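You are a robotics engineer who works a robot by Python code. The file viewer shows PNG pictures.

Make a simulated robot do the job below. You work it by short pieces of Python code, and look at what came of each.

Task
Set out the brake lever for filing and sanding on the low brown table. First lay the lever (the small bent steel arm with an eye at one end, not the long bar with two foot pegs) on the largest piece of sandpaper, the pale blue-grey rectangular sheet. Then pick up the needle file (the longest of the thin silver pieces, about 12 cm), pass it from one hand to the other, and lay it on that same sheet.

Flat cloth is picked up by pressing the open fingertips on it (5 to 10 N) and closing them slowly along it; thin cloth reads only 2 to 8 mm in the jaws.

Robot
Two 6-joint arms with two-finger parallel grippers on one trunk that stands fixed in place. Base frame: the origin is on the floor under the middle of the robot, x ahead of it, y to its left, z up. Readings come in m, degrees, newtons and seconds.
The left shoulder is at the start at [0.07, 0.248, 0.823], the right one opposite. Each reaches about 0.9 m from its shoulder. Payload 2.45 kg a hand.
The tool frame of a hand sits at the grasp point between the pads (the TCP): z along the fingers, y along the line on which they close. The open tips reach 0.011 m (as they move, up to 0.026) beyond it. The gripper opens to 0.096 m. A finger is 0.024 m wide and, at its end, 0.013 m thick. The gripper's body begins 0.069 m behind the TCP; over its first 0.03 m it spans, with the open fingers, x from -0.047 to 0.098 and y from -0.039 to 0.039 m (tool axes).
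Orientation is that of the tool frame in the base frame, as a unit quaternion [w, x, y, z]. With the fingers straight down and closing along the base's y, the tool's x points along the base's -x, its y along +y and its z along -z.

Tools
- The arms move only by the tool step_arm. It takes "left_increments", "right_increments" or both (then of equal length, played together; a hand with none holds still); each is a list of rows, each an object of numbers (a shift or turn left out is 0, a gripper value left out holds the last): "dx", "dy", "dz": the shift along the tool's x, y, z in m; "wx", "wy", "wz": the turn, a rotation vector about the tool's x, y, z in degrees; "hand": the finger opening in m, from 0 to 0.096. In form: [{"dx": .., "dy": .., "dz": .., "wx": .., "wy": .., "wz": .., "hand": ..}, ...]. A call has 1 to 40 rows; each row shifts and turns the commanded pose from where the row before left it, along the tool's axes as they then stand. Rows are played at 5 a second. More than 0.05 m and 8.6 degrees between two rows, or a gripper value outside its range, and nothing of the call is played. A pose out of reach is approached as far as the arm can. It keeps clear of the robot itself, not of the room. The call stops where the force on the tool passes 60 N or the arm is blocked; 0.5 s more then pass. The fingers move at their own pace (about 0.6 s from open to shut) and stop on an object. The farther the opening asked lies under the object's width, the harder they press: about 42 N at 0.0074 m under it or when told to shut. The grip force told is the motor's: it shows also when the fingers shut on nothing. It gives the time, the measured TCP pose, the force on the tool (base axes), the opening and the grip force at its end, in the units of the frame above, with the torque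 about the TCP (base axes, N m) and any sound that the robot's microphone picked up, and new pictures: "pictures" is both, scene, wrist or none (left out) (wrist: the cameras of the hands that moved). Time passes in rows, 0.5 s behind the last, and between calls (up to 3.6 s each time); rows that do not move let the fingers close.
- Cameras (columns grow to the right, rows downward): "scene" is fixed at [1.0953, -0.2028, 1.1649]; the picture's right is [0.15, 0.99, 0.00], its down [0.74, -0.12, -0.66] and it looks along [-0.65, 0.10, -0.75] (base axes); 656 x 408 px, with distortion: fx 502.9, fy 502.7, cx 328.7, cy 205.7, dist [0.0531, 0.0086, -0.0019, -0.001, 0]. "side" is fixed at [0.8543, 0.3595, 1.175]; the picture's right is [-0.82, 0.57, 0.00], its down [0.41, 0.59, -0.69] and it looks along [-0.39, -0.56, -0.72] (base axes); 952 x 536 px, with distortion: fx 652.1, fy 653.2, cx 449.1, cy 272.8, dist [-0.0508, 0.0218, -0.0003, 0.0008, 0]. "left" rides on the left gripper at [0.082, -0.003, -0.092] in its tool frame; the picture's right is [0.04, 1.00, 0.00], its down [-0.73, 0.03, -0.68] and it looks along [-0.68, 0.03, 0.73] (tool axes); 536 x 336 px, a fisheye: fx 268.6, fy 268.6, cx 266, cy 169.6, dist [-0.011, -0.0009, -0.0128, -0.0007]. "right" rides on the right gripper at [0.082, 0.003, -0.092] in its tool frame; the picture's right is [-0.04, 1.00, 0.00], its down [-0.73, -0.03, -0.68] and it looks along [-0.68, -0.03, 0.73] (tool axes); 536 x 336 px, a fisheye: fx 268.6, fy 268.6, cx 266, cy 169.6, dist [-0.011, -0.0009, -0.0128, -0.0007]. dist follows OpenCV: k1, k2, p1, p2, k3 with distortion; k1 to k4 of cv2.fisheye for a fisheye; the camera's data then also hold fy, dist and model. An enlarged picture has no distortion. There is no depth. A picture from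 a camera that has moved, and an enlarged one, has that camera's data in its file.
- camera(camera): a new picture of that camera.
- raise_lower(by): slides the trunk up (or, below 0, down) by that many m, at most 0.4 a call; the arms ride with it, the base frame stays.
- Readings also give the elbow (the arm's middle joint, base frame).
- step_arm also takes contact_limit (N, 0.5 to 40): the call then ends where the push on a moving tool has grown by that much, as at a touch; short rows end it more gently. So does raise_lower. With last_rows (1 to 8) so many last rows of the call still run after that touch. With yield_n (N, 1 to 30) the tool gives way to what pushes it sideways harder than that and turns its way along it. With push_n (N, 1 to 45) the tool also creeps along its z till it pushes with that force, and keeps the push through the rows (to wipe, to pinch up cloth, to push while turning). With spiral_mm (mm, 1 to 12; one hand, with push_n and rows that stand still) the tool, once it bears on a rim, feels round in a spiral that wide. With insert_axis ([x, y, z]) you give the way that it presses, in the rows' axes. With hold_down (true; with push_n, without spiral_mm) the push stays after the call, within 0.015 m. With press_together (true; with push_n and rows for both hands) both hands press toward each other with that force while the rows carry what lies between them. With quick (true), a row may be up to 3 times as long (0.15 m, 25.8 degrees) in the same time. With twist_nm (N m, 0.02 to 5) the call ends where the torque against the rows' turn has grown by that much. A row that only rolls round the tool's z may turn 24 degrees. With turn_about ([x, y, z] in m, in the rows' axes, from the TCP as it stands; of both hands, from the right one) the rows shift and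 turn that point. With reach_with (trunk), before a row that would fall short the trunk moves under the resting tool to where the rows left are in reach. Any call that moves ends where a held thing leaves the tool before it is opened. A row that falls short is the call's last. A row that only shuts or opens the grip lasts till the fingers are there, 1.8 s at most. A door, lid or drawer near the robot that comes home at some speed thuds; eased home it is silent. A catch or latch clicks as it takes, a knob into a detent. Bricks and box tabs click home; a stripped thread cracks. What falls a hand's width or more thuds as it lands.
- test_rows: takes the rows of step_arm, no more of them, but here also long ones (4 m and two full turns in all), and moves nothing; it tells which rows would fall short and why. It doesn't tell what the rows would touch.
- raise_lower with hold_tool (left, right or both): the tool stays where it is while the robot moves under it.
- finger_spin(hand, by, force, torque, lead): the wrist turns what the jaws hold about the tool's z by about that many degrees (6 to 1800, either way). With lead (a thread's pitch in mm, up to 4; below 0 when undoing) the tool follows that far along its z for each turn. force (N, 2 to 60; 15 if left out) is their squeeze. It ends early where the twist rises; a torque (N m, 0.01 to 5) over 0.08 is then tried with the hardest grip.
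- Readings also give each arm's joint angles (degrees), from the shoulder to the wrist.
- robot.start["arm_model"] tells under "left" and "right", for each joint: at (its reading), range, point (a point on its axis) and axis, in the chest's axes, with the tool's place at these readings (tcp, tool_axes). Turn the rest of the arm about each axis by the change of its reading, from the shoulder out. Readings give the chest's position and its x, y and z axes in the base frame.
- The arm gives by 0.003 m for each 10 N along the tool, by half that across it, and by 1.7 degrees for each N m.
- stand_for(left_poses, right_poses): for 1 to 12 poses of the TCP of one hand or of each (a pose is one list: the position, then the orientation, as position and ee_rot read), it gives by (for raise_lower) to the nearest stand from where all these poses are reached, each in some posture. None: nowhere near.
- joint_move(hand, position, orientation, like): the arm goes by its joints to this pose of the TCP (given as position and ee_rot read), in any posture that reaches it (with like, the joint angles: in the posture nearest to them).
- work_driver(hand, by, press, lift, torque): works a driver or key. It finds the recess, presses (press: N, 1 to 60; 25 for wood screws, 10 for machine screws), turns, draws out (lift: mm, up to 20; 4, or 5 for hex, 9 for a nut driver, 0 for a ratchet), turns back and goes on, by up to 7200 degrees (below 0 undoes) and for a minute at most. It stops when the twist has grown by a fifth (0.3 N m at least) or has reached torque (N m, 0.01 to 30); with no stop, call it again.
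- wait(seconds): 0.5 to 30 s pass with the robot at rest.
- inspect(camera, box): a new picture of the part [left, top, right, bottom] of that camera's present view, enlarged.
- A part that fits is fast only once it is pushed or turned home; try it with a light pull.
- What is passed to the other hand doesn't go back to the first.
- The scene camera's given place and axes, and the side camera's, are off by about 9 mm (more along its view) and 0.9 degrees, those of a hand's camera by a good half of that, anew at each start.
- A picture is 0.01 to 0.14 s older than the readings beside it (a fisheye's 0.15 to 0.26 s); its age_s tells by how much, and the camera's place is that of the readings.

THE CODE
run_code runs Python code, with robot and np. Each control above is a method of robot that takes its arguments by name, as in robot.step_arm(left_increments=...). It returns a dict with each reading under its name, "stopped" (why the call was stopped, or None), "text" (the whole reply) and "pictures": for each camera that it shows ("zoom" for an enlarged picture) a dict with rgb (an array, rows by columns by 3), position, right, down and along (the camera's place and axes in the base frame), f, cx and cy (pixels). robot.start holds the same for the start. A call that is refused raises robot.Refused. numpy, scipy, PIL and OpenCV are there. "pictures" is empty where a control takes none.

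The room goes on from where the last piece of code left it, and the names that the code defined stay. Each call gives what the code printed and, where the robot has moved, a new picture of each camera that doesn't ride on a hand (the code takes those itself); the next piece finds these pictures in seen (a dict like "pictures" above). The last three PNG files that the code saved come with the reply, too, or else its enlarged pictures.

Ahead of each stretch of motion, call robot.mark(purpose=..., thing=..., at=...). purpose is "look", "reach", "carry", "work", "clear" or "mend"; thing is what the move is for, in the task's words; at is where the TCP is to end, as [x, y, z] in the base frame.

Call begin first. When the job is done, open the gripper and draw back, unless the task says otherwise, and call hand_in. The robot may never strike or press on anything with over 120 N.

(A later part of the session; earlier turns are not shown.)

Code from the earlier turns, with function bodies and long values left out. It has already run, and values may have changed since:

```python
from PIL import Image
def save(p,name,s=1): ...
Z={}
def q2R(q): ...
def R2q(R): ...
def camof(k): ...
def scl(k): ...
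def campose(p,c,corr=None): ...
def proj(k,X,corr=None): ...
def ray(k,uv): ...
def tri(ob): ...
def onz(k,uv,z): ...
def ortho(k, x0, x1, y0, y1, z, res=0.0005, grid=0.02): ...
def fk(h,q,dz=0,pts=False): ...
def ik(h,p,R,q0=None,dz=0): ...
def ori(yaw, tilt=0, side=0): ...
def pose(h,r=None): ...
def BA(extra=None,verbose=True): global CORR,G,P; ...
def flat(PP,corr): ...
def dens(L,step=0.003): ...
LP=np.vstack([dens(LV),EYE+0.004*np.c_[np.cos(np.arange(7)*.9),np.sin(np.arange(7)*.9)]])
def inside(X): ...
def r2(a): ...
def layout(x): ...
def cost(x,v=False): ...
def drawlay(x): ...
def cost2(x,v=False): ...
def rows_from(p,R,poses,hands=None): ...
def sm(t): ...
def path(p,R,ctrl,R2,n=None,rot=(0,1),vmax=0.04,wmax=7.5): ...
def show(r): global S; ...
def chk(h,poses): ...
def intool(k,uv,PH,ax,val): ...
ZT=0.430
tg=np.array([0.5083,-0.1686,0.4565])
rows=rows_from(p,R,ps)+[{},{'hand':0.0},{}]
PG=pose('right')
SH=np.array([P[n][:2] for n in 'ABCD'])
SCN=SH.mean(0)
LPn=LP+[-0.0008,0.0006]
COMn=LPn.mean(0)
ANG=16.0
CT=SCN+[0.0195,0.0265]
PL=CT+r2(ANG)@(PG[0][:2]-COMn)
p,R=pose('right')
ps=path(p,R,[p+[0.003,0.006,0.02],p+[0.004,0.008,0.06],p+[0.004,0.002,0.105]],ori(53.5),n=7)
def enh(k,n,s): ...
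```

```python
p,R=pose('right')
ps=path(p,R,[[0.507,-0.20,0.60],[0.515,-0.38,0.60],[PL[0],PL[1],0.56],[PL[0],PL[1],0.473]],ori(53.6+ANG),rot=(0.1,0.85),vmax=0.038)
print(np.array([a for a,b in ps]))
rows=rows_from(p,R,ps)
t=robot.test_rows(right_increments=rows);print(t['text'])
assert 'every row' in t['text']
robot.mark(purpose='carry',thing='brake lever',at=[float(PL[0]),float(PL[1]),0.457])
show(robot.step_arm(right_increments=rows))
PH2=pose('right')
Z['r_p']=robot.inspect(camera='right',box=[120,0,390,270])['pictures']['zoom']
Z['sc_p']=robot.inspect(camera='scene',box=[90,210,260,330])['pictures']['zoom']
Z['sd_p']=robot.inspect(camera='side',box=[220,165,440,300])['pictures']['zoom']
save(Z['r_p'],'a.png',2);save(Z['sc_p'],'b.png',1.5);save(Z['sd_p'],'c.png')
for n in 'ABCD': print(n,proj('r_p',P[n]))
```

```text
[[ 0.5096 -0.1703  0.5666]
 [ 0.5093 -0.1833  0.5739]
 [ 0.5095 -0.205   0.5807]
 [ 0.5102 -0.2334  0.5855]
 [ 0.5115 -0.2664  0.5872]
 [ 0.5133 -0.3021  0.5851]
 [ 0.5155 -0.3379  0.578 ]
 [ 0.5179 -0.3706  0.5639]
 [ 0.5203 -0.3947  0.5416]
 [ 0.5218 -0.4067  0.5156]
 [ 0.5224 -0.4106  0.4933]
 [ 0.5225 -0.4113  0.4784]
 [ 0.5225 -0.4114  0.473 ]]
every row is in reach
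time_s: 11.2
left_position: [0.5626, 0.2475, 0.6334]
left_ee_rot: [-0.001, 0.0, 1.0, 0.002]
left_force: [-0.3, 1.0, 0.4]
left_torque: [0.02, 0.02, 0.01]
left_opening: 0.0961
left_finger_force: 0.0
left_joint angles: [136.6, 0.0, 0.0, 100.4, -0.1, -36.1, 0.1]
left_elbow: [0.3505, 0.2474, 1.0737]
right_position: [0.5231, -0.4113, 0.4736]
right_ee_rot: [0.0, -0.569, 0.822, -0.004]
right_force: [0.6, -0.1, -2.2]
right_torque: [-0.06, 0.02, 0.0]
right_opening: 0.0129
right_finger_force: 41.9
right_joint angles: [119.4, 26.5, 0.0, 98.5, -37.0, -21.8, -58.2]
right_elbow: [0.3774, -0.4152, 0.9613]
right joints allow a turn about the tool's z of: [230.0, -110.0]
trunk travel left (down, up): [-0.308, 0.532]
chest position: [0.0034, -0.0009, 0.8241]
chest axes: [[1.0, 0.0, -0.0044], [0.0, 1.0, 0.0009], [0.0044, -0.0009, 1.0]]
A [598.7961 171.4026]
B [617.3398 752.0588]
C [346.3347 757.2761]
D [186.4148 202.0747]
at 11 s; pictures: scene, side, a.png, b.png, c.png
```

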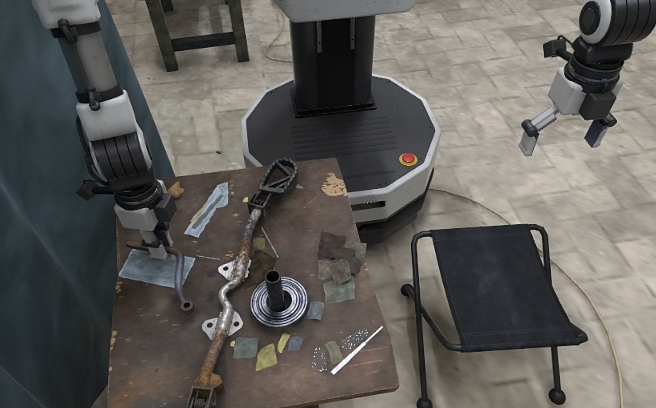

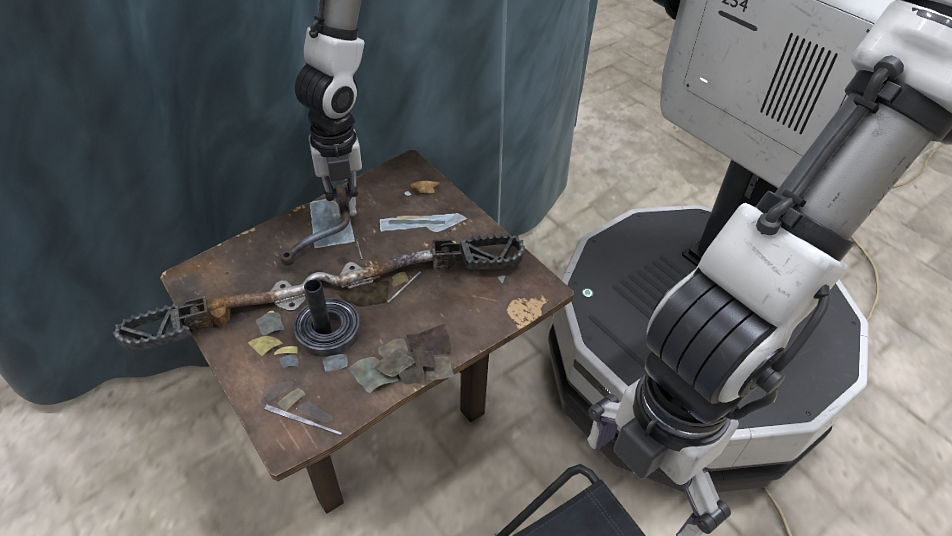

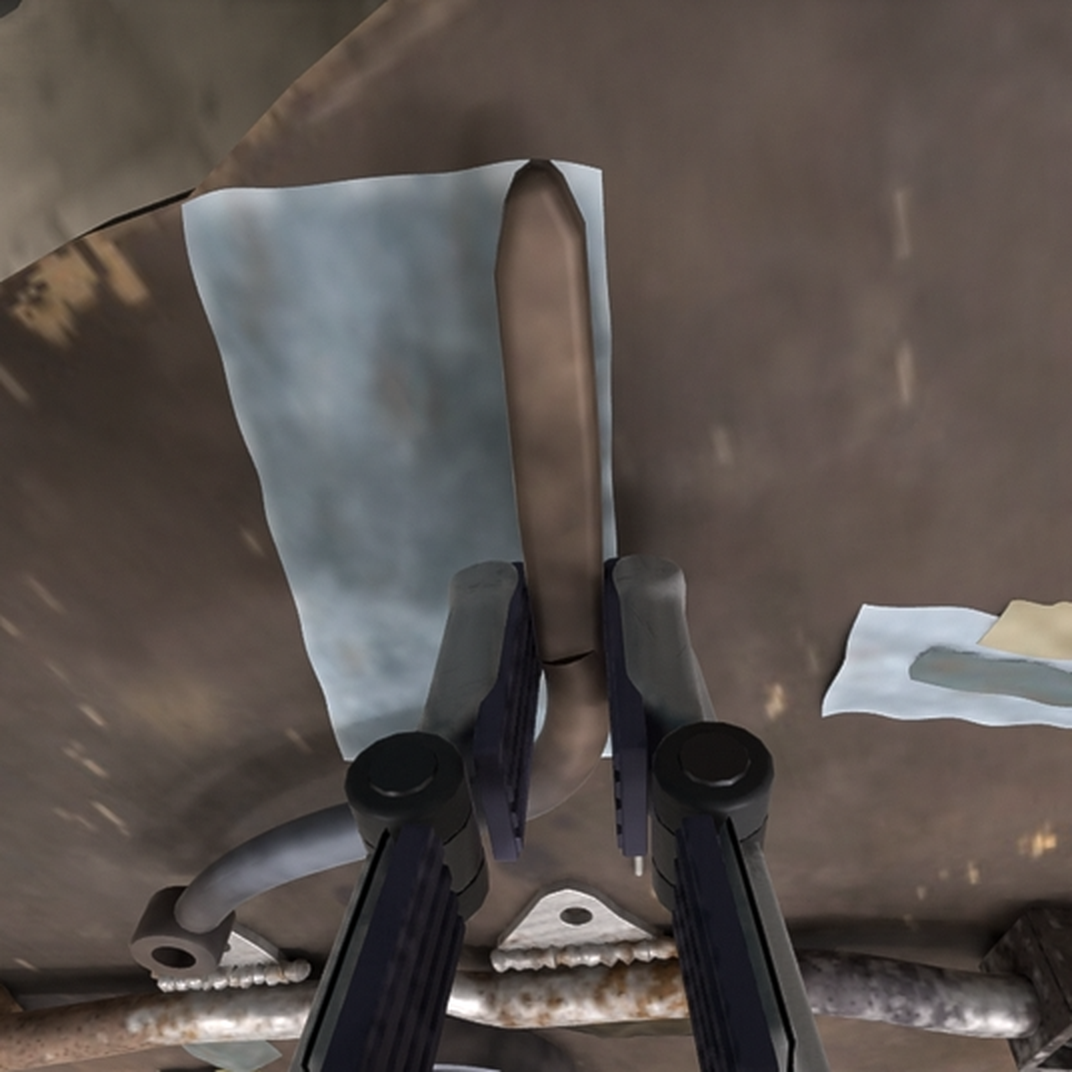

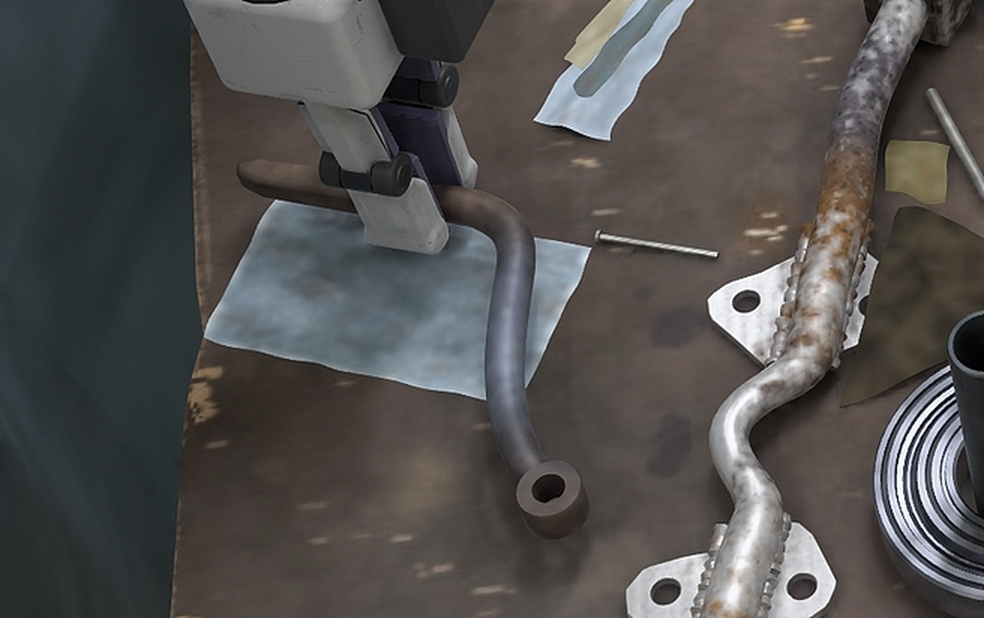

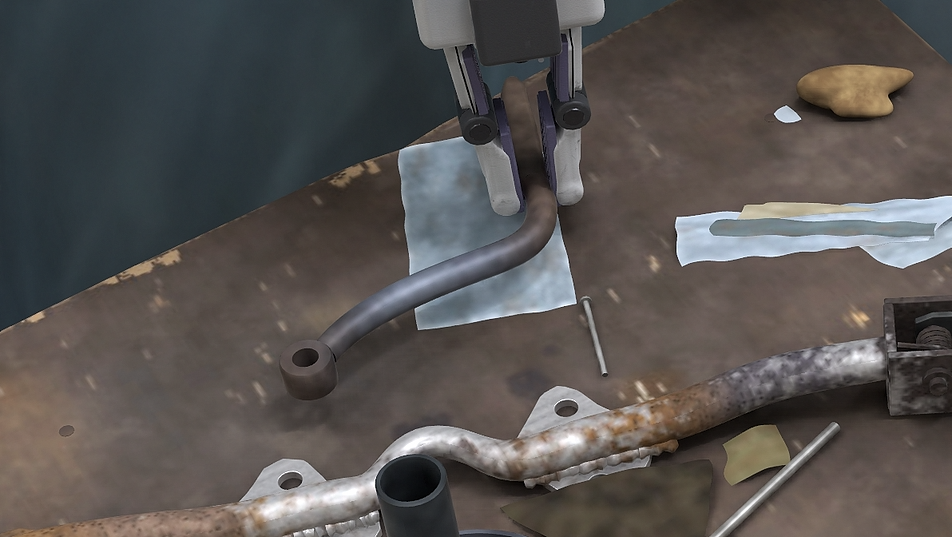

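```python
p,R=pose('right')
tg=np.array([0.5236,-0.4113,0.4555])
ps=path(p,R,[tg],ori(53.6+ANG),n=7,rot=(0,0.5))
robot.mark(purpose='carry',thing='brake lever',at=[0.5236,-0.4113,0.457])
show(robot.step_arm(right_increments=rows_from(p,R,ps),contact_limit=4))
Z['sc_p']=robot.inspect(camera='scene',box=[90,210,260,330])['pictures']['zoom']
Z['sd_p']=robot.inspect(camera='side',box=[220,165,440,300])['pictures']['zoom']
Z['r_full']=robot.camera(camera='right')['pictures']['right']
save(Z['r_full'],'a.png',2);save(Z['sc_p'],'b.png',1.5);save(Z['sd_p'],'c.png')
```

```text
time_s: 13.2
left_position: [0.5626, 0.2475, 0.6334]
left_ee_rot: [-0.001, 0.0, 1.0, 0.002]
left_force: [0.5, 0.1, 0.5]
left_torque: [-0.01, -0.02, -0.02]
left_opening: 0.0961
left_finger_force: 0.0
left_joint angles: [136.7, 0.0, 0.0, 100.4, -0.1, -36.1, 0.1]
left_elbow: [0.3512, 0.2488, 1.072]
right_position: [0.523, -0.4114, 0.4561]
right_ee_rot: [0.001, -0.57, 0.822, 0.001]
right_force: [-0.2, -0.8, -2.0]
right_torque: [-0.02, 0.08, 0.02]
right_opening: 0.0129
right_finger_force: 41.7
right_joint angles: [116.9, 26.3, 0.0, 97.0, -34.3, -20.5, -60.8]
right_elbow: [0.3845, -0.415, 0.9498]
right joints allow a turn about the tool's z of: [230.0, -110.0]
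trunk travel left (down, up): [-0.308, 0.532]
chest position: [0.0034, -0.0009, 0.8241]
chest axes: [[1.0, 0.0, -0.0044], [0.0, 1.0, 0.0009], [0.0044, -0.0009, 1.0]]
stopped in row 7 (right hand): the force on the tool changed by as much as was asked; the commanded pose now lies on the row's line, as far along as the tool got
at 13 s; pictures: scene, side, a.png, b.png, c.png
```

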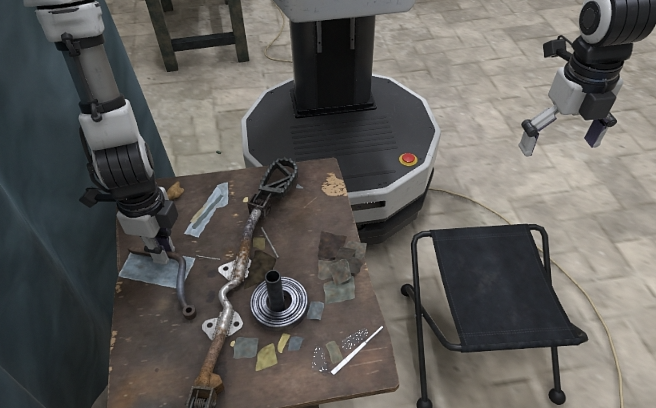

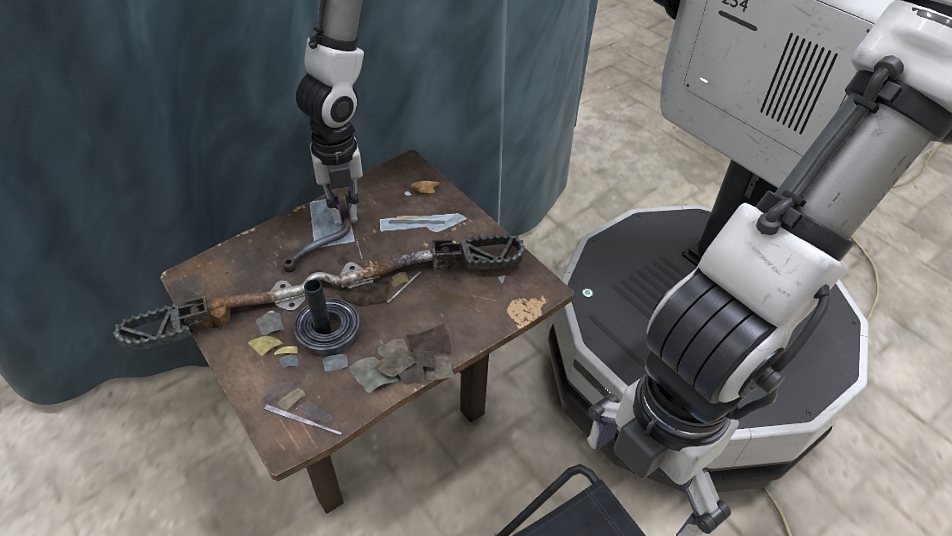

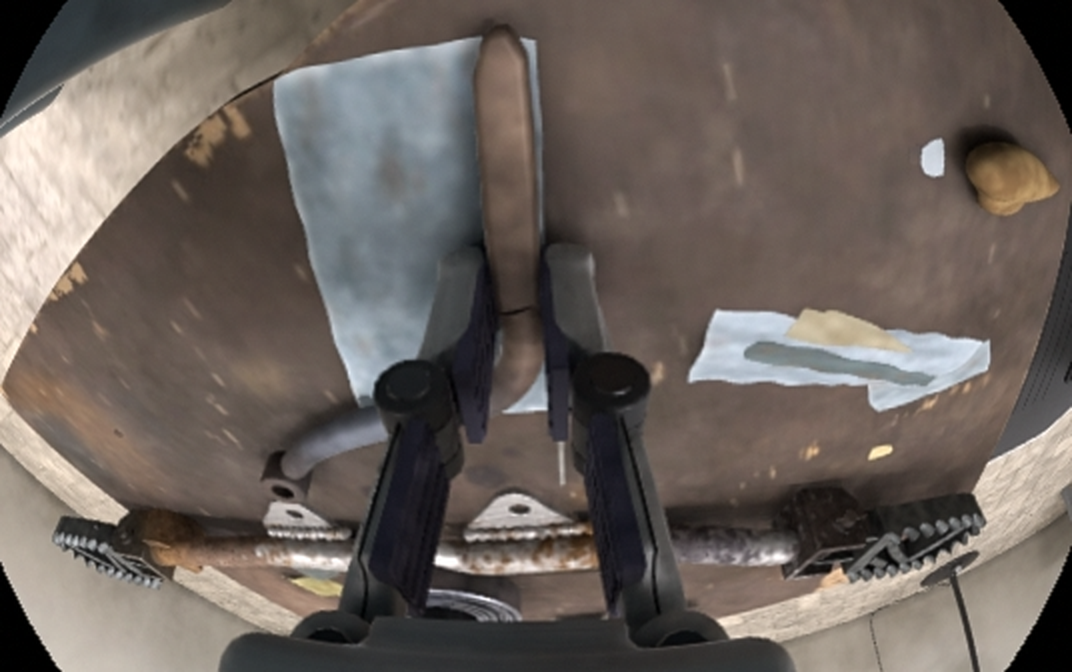

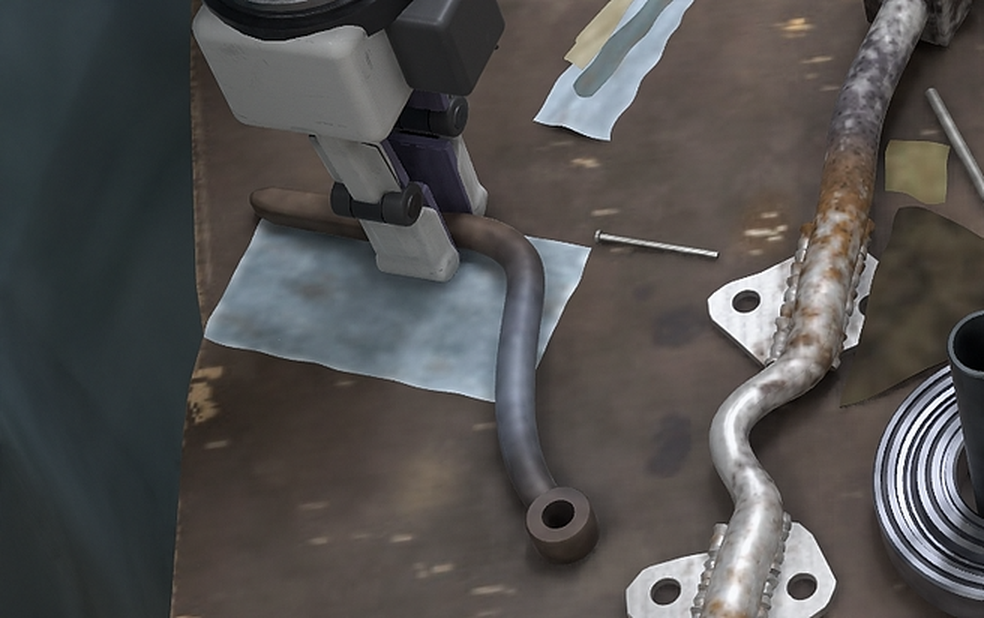

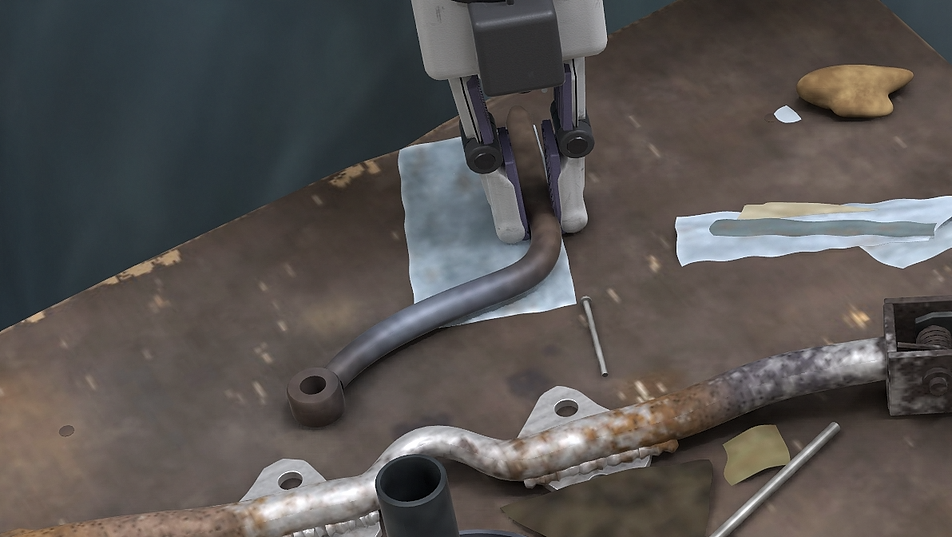

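```python
p,R=pose('right')
tg=np.array([0.575,-0.30,0.61])
ps=path(p,R,[p+[0,0,0.08],p+[0.0,0.0,0.14],tg],ori(78),rot=(0.4,1),vmax=0.036)
rows=[{'hand':0.03},{}]+rows_from(p,R,ps)
robot.mark(purpose='clear',thing='brake lever',at=tg.tolist())
show(robot.step_arm(right_increments=rows))
Z['sc_p']=robot.inspect(camera='scene',box=[90,210,260,330])['pictures']['zoom']
Z['sd_f2']=robot.inspect(camera='side',box=[255,385,355,450])['pictures']['zoom']
save(Z['sc_p'],'a.png',1.5)
Image.fromarray(np.hstack([ortho(k,0.70,0.82,-0.18,-0.04,0.432,res=0.0002,grid=0.01) for k in('sc_file','sd_file')])).save('b.png')
```

```text
time_s: 16.4
left_position: [0.5625, 0.2479, 0.6334]
left_ee_rot: [-0.001, 0.0, 1.0, 0.002]
left_force: [-0.4, 0.8, -0.3]
left_torque: [0.0, 0.0, 0.03]
left_opening: 0.0961
left_finger_force: 0.0
left_joint angles: [136.7, 0.0, 0.0, 100.4, -0.1, -36.1, 0.1]
left_elbow: [0.3512, 0.2488, 1.072]
right_position: [0.5762, -0.3006, 0.6101]
right_ee_rot: [-0.003, -0.631, 0.776, 0.0]
right_force: [-1.3, -0.5, -0.1]
right_torque: [0.02, 0.0, 0.01]
right_opening: 0.03
right_finger_force: 0.1
right_joint angles: [132.7, 7.8, 0.0, 96.6, -9.4, -36.2, -76.4]
right_elbow: [0.3633, -0.2997, 1.0527]
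right joints allow a turn about the tool's z of: [250.0, -90.0]
trunk travel left (down, up): [-0.308, 0.532]
chest position: [0.0033, -0.0004, 0.8241]
chest axes: [[1.0, 0.0, -0.0042], [0.0, 1.0, 0.0003], [0.0042, -0.0003, 1.0]]
at 16 s; pictures: scene, side, a.png, b.png
```

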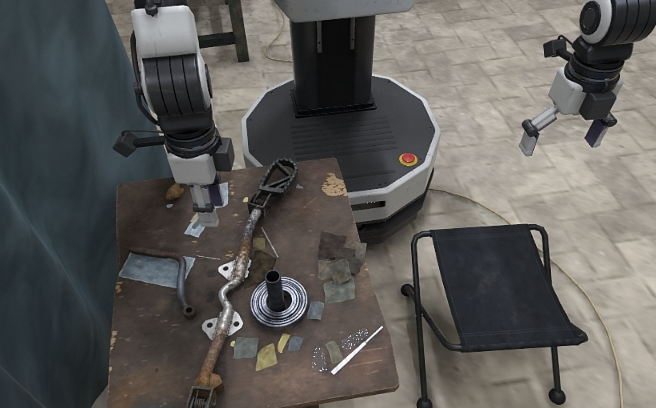

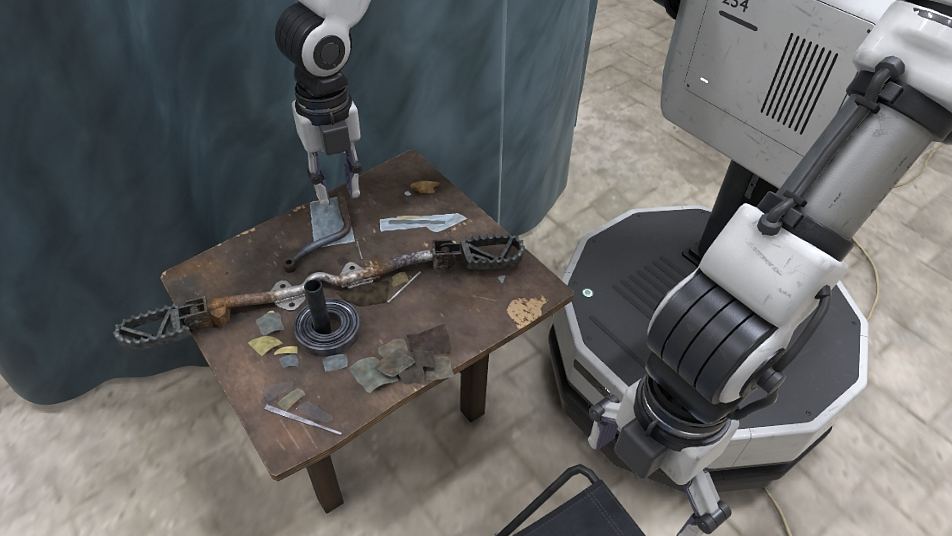

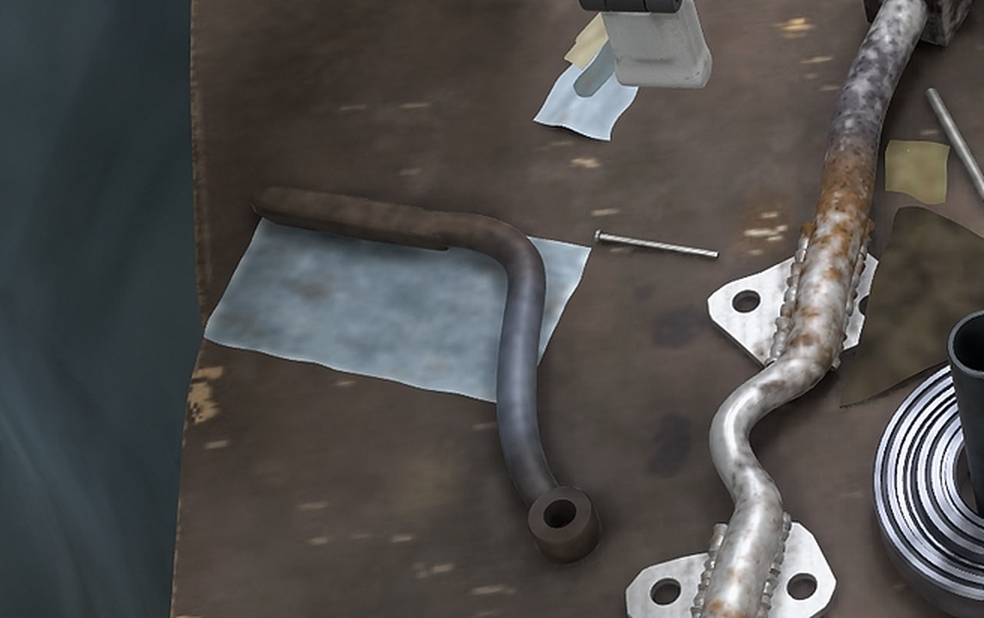

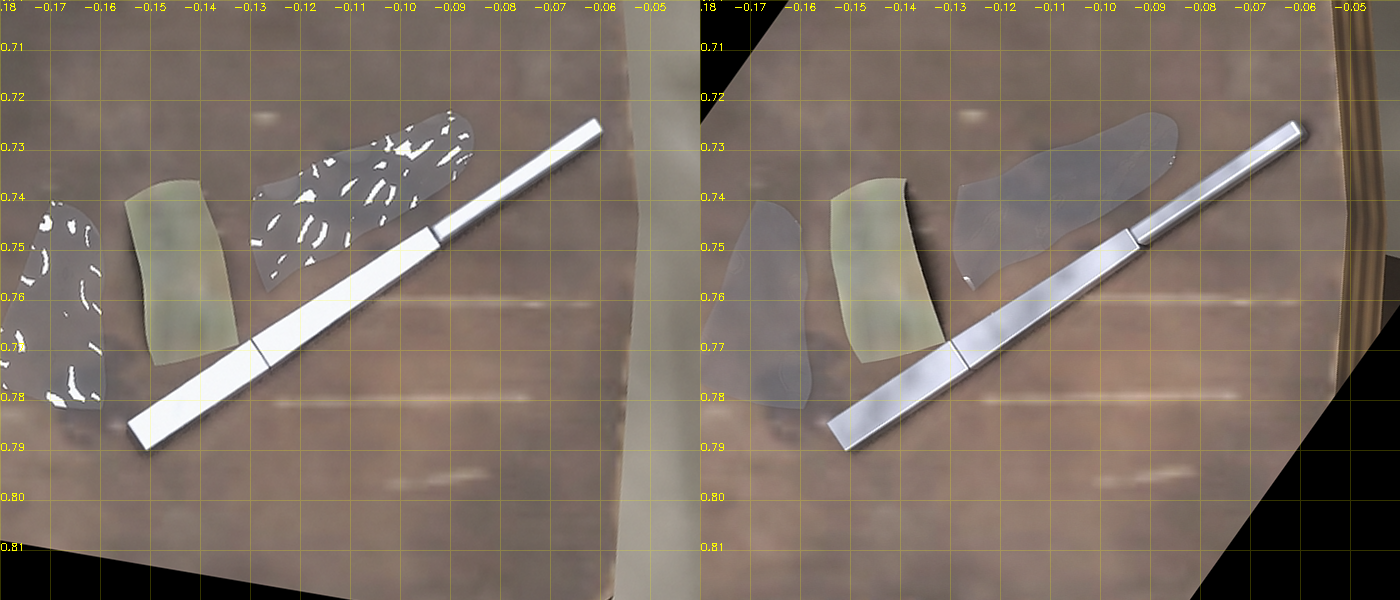

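```python
FN=np.array([0.7248,-0.0603]);FW=np.array([0.7873,-0.1525]);FD=(FW-FN)/np.linalg.norm(FW-FN);FH=np.degrees(np.arctan2(FD[1],FD[0]))
RF=ori(FH,30)
CF=np.r_[FN+0.019*FD,ZT]
TF=CF-RF@[0.012,0,0.025];print(FH,TF)
p,R=pose('left')
hv=TF+[0,0,0.022]
ps=path(p,R,[[0.63,0.09,0.63],hv+[-0.012,0.018,0.07],hv],RF,rot=(0,0.85),vmax=0.04)
chk('left',ps[::2]+[(TF,RF)])
rows=rows_from(p,R,ps,[None]*4+[0.018]*(len(ps)-4))
t=robot.test_rows(left_increments=rows+rows_from(hv,RF,[(TF-[0,0,.003],RF)]));print(t['text'])
if 'every row' in t['text']:
    robot.mark(purpose='reach',thing='needle file',at=TF.tolist())
    show(robot.step_arm(left_increments=rows))
    PH3=pose('left')
    Z['l_h']=robot.inspect(camera='left',box=[180,60,340,220])['pictures']['zoom']
    Z['sc_h']=robot.inspect(camera='scene',box=[310,280,450,385])['pictures']['zoom']
    Z['sd_h']=robot.inspect(camera='side',box=[245,370,405,470])['pictures']['zoom']
    save(Z['l_h'],'a.png',2);save(Z['sc_h'],'b.png',1.5);save(Z['sd_h'],'c.png')
    for n in('fn','fstep','fw1','fw2','yg'): print(n,proj('l_h',P[n]))
```

```text
-55.86766805953687 [ 0.7343 -0.0743  0.4577]
[0.5643 0.2436 0.6333] [136.  -1.   0. 100.   1. -36.  -1.] 0.0
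[0.5778 0.2131 0.6314] [135.  -5.   0.  99.   9. -33. -11.] 0.0
[0.6022 0.1615 0.624 ] [133. -10.   0.  96.  23. -31. -28.] 0.0
[0.634  0.0989 0.6078] [129. -16.   0.  90.  38. -29. -47.] 0.0
[0.6687 0.0353 0.582 ] [122. -19.   0.  79.  48. -29. -62.] 0.0
[ 0.7006 -0.0198  0.5484] [112. -21.   0.  66.  49. -30. -69.] 0.0
[ 0.7237 -0.0577  0.5119] [102. -22.   0.  50.  41. -31. -66.] 0.0
[ 0.7334 -0.073   0.484 ] [ 94. -22.   0.  39.  33. -34. -58.] 0.0
[ 0.7343 -0.0743  0.4577] [ 89. -21.   0.  33.  29. -34. -56.] 0.0
every row is in reach
time_s: 20.7
left_position: [0.7334, -0.0732, 0.4805]
left_ee_rot: [0.23, 0.451, 0.854, -0.121]
left_force: [-0.5, 0.0, 0.8]
left_torque: [0.02, -0.01, -0.02]
left_opening: 0.0176
left_finger_force: 0.0
left_joint angles: [94.8, -21.9, 0.0, 40.6, 34.5, -32.5, -59.4]
left_elbow: [0.4198, 0.1083, 0.8205]
right_position: [0.576, -0.3009, 0.6113]
right_ee_rot: [-0.002, -0.63, 0.776, 0.0]
right_force: [0.3, -0.7, 0.2]
right_torque: [-0.04, -0.01, 0.0]
right_opening: 0.03
right_finger_force: 0.0
right_joint angles: [132.8, 7.9, 0.0, 96.7, -9.5, -36.2, -76.4]
right_elbow: [0.3637, -0.3032, 1.0543]
left joints allow a turn about the tool's z of: [110.0, -230.0]
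trunk travel left (down, up): [-0.308, 0.532]
chest position: [0.0036, -0.0011, 0.8241]
chest axes: [[1.0, 0.0, -0.0046], [0.0, 1.0, 0.0012], [0.0046, -0.0012, 1.0]]
fn [525.1987 -55.0513]
fstep [526.1188 278.7975]
fw1 [501.2569 583.2608]
fw2 [549.3787 584.3729]
yg [484.536  476.8724]
at 21 s; pictures: scene, side, a.png, b.png, c.png
```

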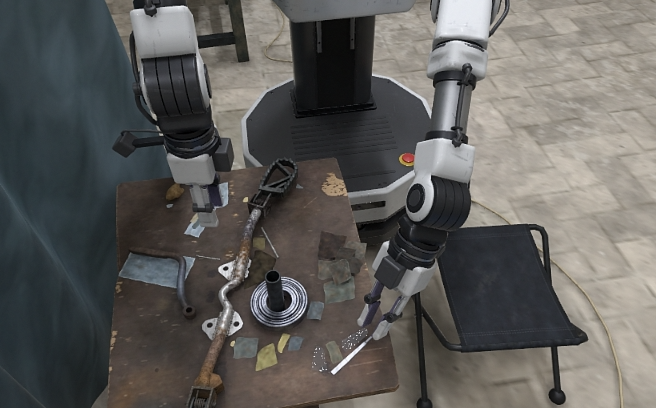

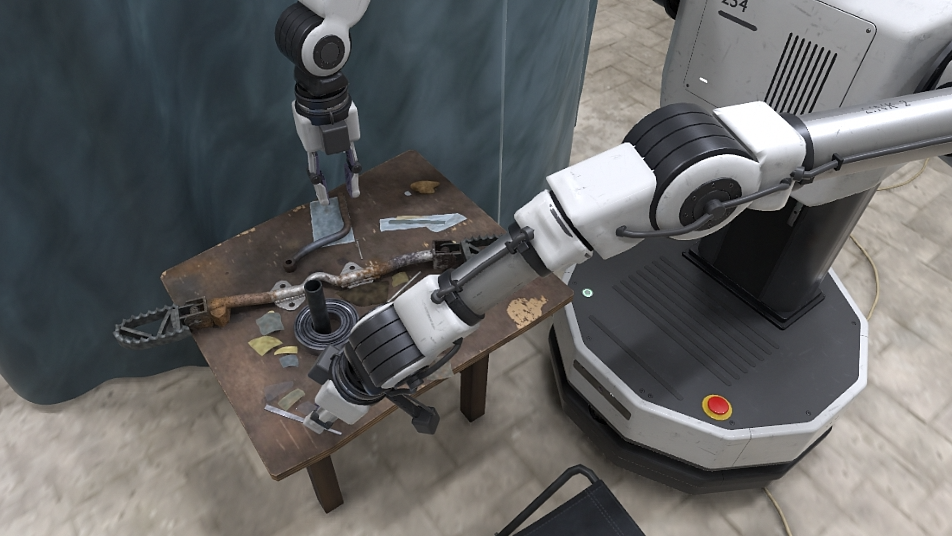

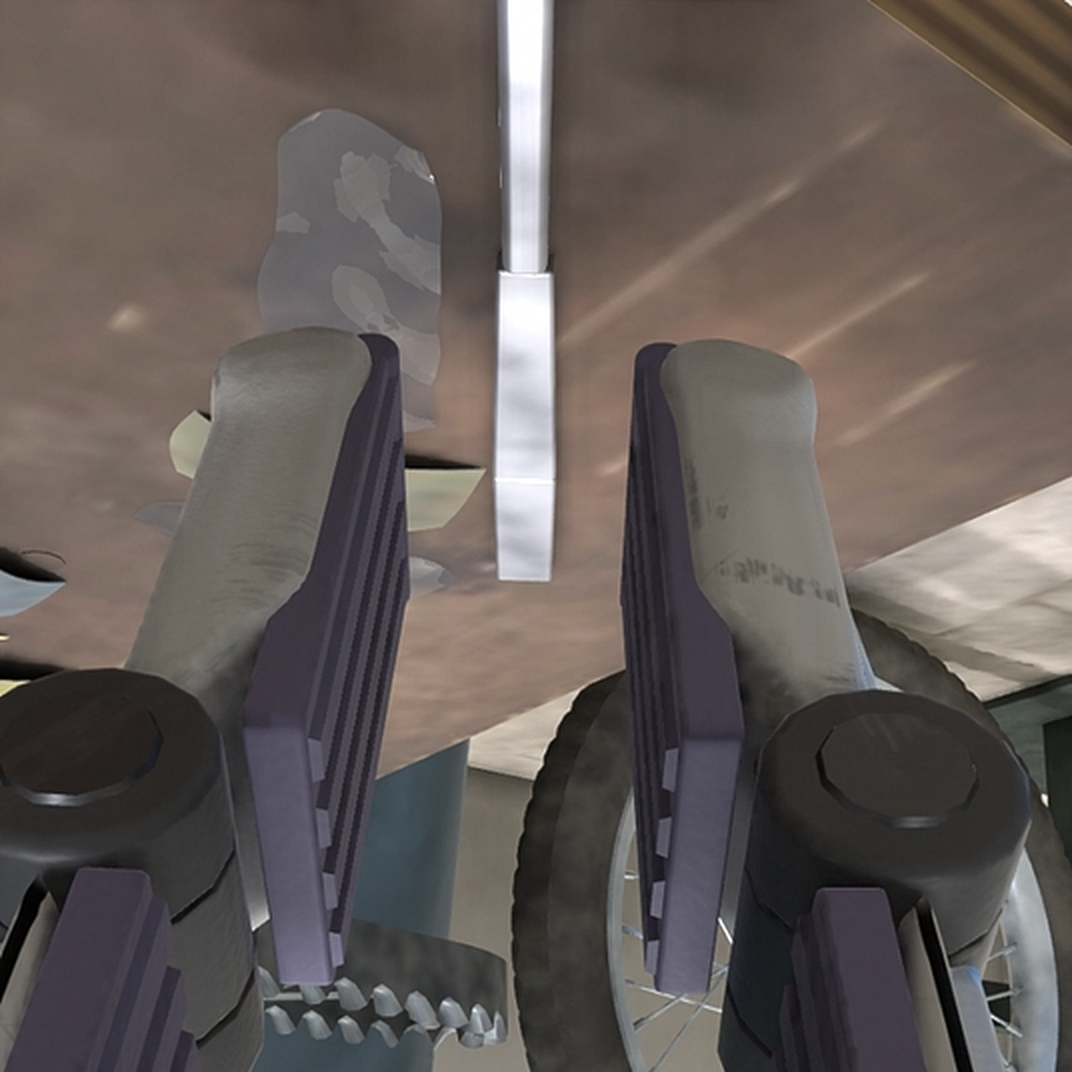

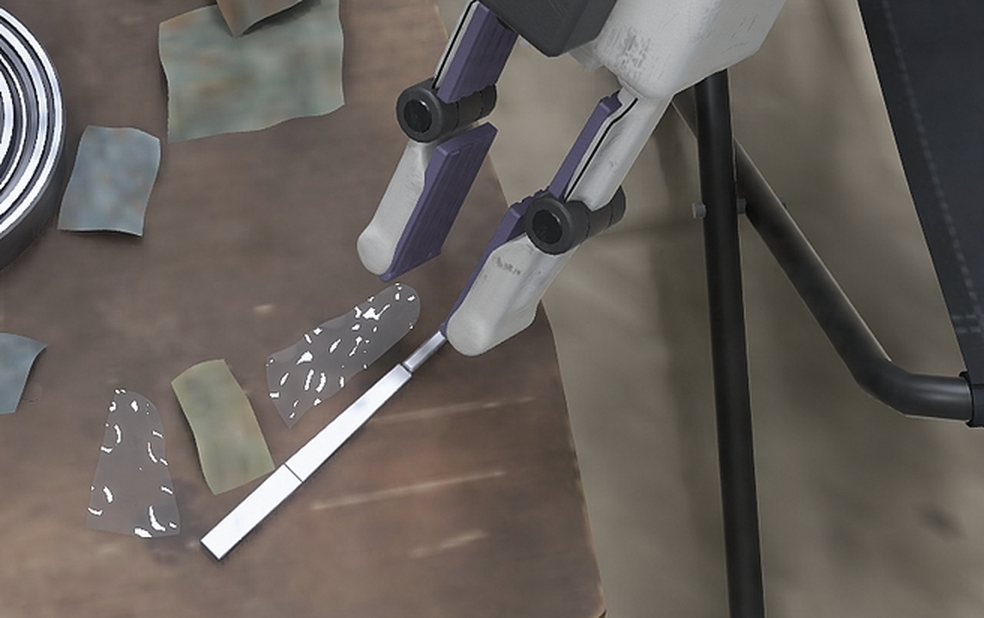

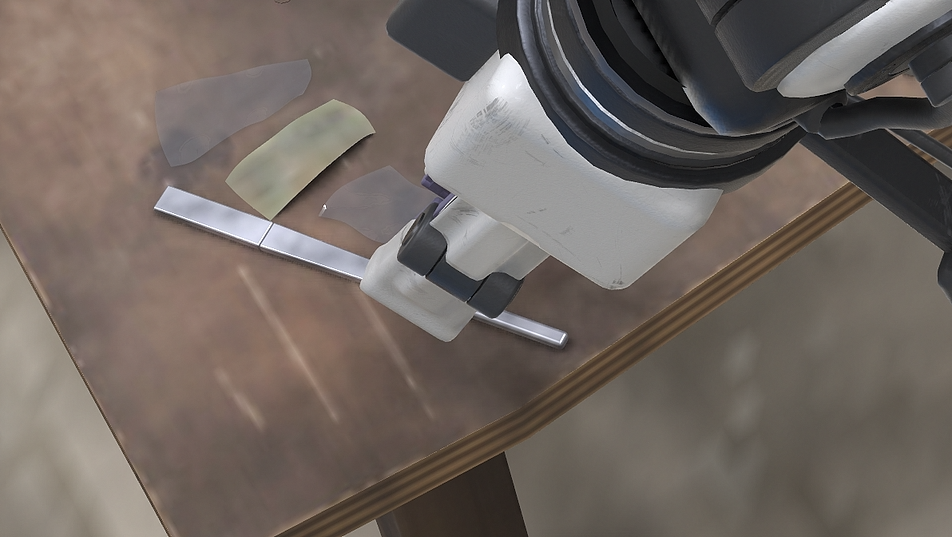

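```python
p,R=pose('left')
tg=TF+RF[:,1]*0.0004+[0,0,-0.004]
zs=[0.2,0.4,0.57,0.70,0.78,0.84,0.88,0.92,0.96,1.0]
ps=[(np.r_[p[:2]+(tg-p)[:2]*min(1,a/0.6),p[2]+(tg-p)[2]*a],RF) for a in zs]
robot.mark(purpose='reach',thing='needle file',at=TF.tolist())
show(robot.step_arm(left_increments=rows_from(p,R,ps,[0.012]*len(ps)),contact_limit=3))
Z['l_h']=robot.inspect(camera='left',box=[180,60,340,220])['pictures']['zoom']
Z['sc_h']=robot.inspect(camera='scene',box=[320,300,430,380])['pictures']['zoom']
Z['sd_h']=robot.inspect(camera='side',box=[245,370,405,470])['pictures']['zoom']
save(Z['l_h'],'a.png',2);save(Z['sc_h'],'b.png',1.5);save(Z['sd_h'],'c.png')
```

```text
time_s: 23.1
left_position: [0.7358, -0.0756, 0.4585]
left_ee_rot: [0.227, 0.456, 0.852, -0.123]
left_force: [-0.7, 0.7, 1.2]
left_torque: [-0.02, 0.04, 0.0]
left_opening: 0.0115
left_finger_force: 0.0
left_joint angles: [89.8, -21.4, 0.0, 34.2, 30.5, -34.0, -57.1]
left_elbow: [0.4192, 0.112, 0.7904]
right_position: [0.576, -0.3009, 0.6112]
right_ee_rot: [-0.002, -0.63, 0.776, 0.0]
right_force: [0.4, 0.1, 0.0]
right_torque: [0.0, -0.01, -0.03]
right_opening: 0.03
right_finger_force: 0.1
right_joint angles: [132.8, 7.9, 0.0, 96.6, -9.5, -36.2, -76.4]
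right_elbow: [0.3613, -0.3024, 1.0524]
left joints allow a turn about the tool's z of: [110.0, -230.0]
trunk travel left (down, up): [-0.308, 0.532]
chest position: [0.0035, -0.0011, 0.824]
chest axes: [[1.0, 0.0, -0.0045], [0.0, 1.0, 0.0012], [0.0045, -0.0012, 1.0]]
stopped in row 10 (left hand): the force on the tool changed by as much as was asked; the commanded pose now lies on the row's line, as far along as the tool got
at 24 s; pictures: scene, side, a.png, b.png, c.png
```

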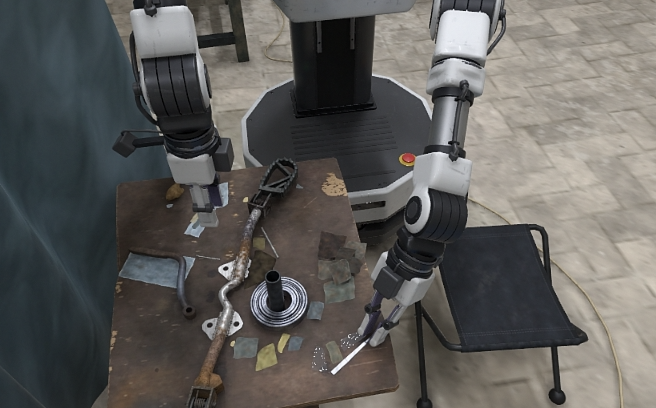

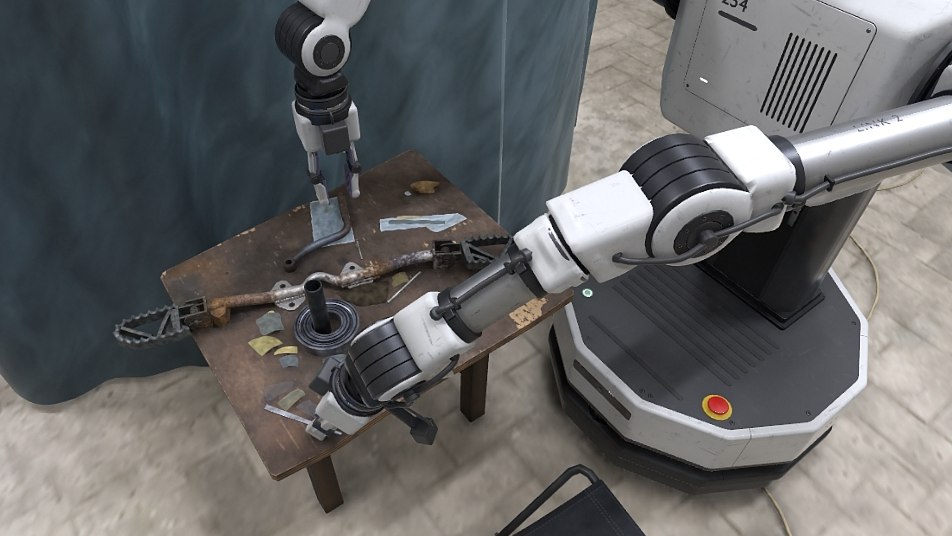

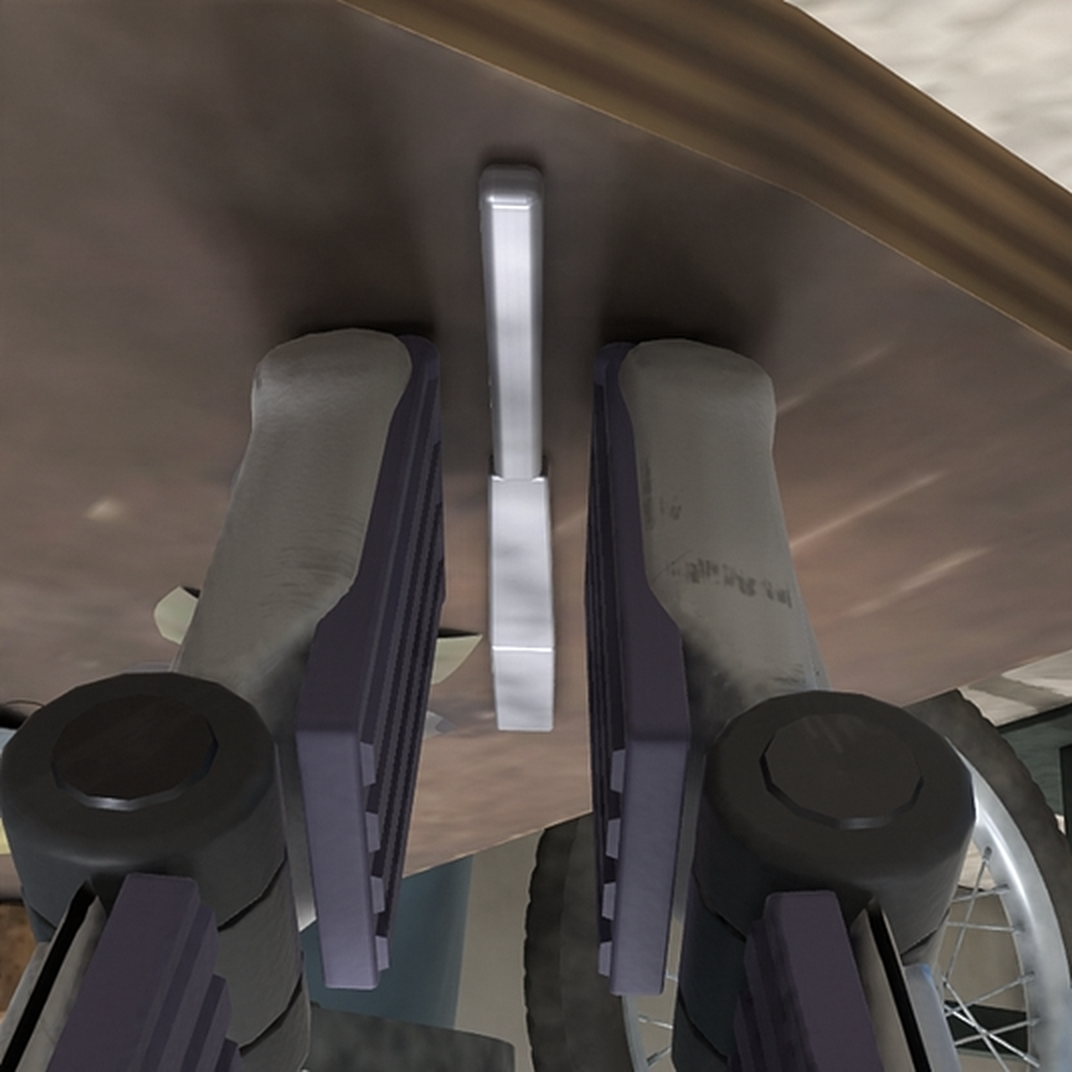

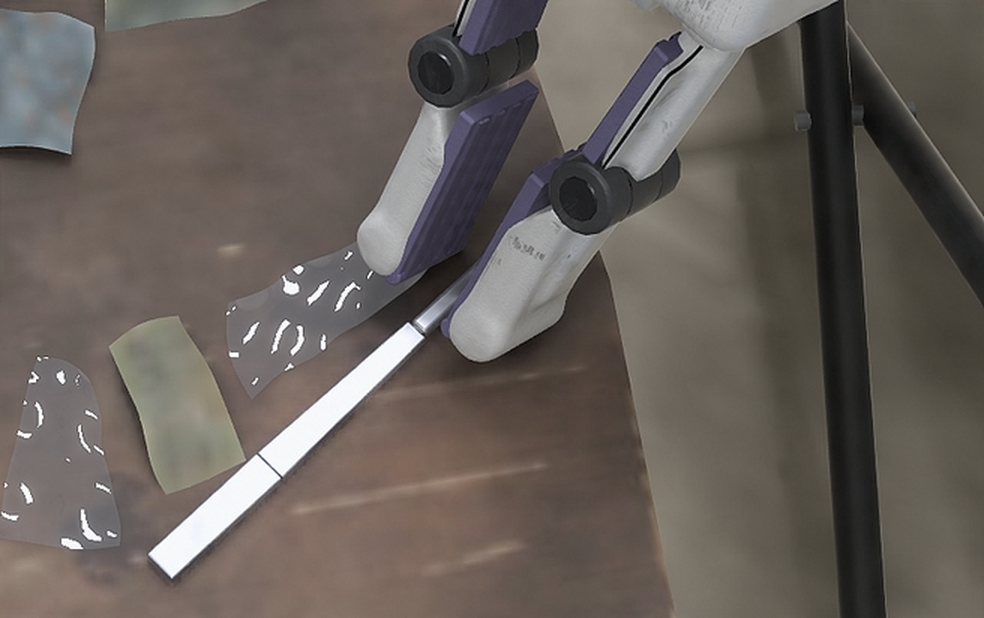

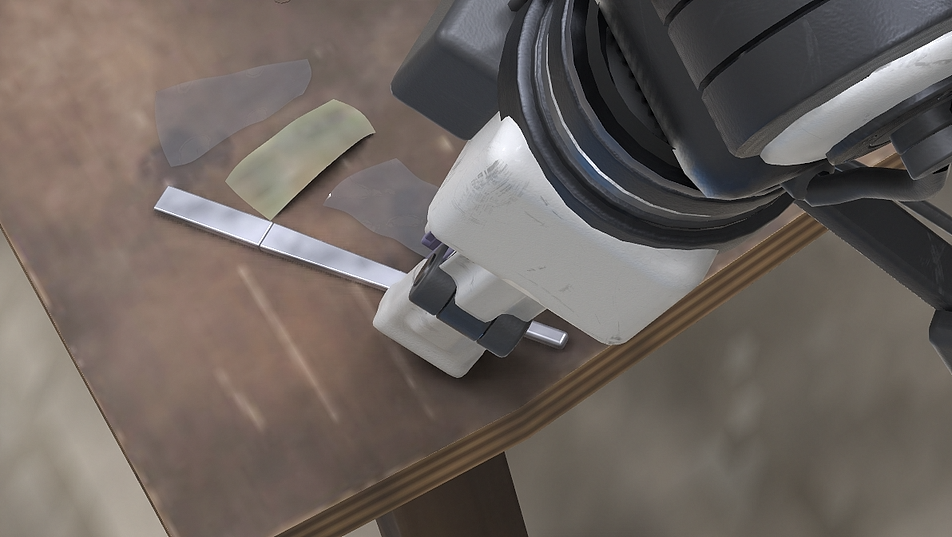

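```python
PH4=pose('left')
print('film corner1 before',tri(dict(sc_file=(460,330),sd_file=(421,237))),'now',tri(dict(sc_h=(252,397),sd_h=(325,205))))
print('film corner2 before',tri(dict(sc_file=(430,233),sd_file=(499,184))),'now',tri(dict(sc_h=(229,303),sd_h=(397,158))))
print('step',tri(dict(sc_file=(611,250),sd_file=(530,319),l_h=(519,478))),proj('l_h',P['fstep']))
print('fn',proj('l_h',P['fn']),'fw',proj('l_h',P['fw1']),proj('l_h',P['fw2']))
for uv in((511,207),(511,165)): print('handle end',intool('l_h',uv,(np.r_[FN,0],ori(FH)),0,0))
for sx,sy in((1,-1),(-1,-1),(1,1),(-1,1)):
    X=PH4[0]+PH4[1]@[sx*.012,sy*.0058,.025];print(X,proj('l_h',X),proj('sc_h',X))
print('pad corner',tri(dict(l_h=(432,338),sc_h=(462,252))),tri(dict(l_h=(446,598),sc_h=(398,283))))
Z['l_z']=robot.inspect(camera='left',box=[212,70,302,130])['pictures']['zoom']
Z['r_z']=robot.camera(camera='right')['pictures']['right']
save(Z['l_z'],'a.png',2);save(Z['r_z'],'c.png',2)
Image.fromarray(np.hstack([ortho(k,0.70,0.80,-0.16,-0.04,0.431,res=0.0002,grid=0.01) for k in('sc_file','sc_h')])).save('b.png')
```

```text
film corner1 before [ 0.7576 -0.1262  0.4306] now [ 0.755  -0.1285  0.4299]
film corner2 before [ 0.7369 -0.1283  0.4314] now [ 0.7346 -0.1295  0.431 ]
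step [ 0.7466 -0.0934  0.4314] [533.3551 488.8559]
fn [528.3674 203.6802] fw [511.0854 737.3195] [561.1126 738.209 ]
handle end [ 0.     -0.001  -0.4327]
handle end [-0.     -0.0011 -0.4296]
[ 0.7321 -0.0806  0.4309] [458.8698 355.4734] [461.5879 254.6222]
[ 0.7436 -0.0979  0.4428] [462.8734 609.5187] [392.7875 291.2008]
[ 0.7417 -0.0741  0.4308] [613.7561 360.6475] [502.8447 292.5299]
[ 0.7533 -0.0914  0.4428] [599.6788 613.6338] [434.5101 330.269 ]
pad corner [ 0.7304 -0.0806  0.4298] [ 0.7416 -0.0966  0.4426]
at 24 s; pictures: a.png, c.png, b.png
```

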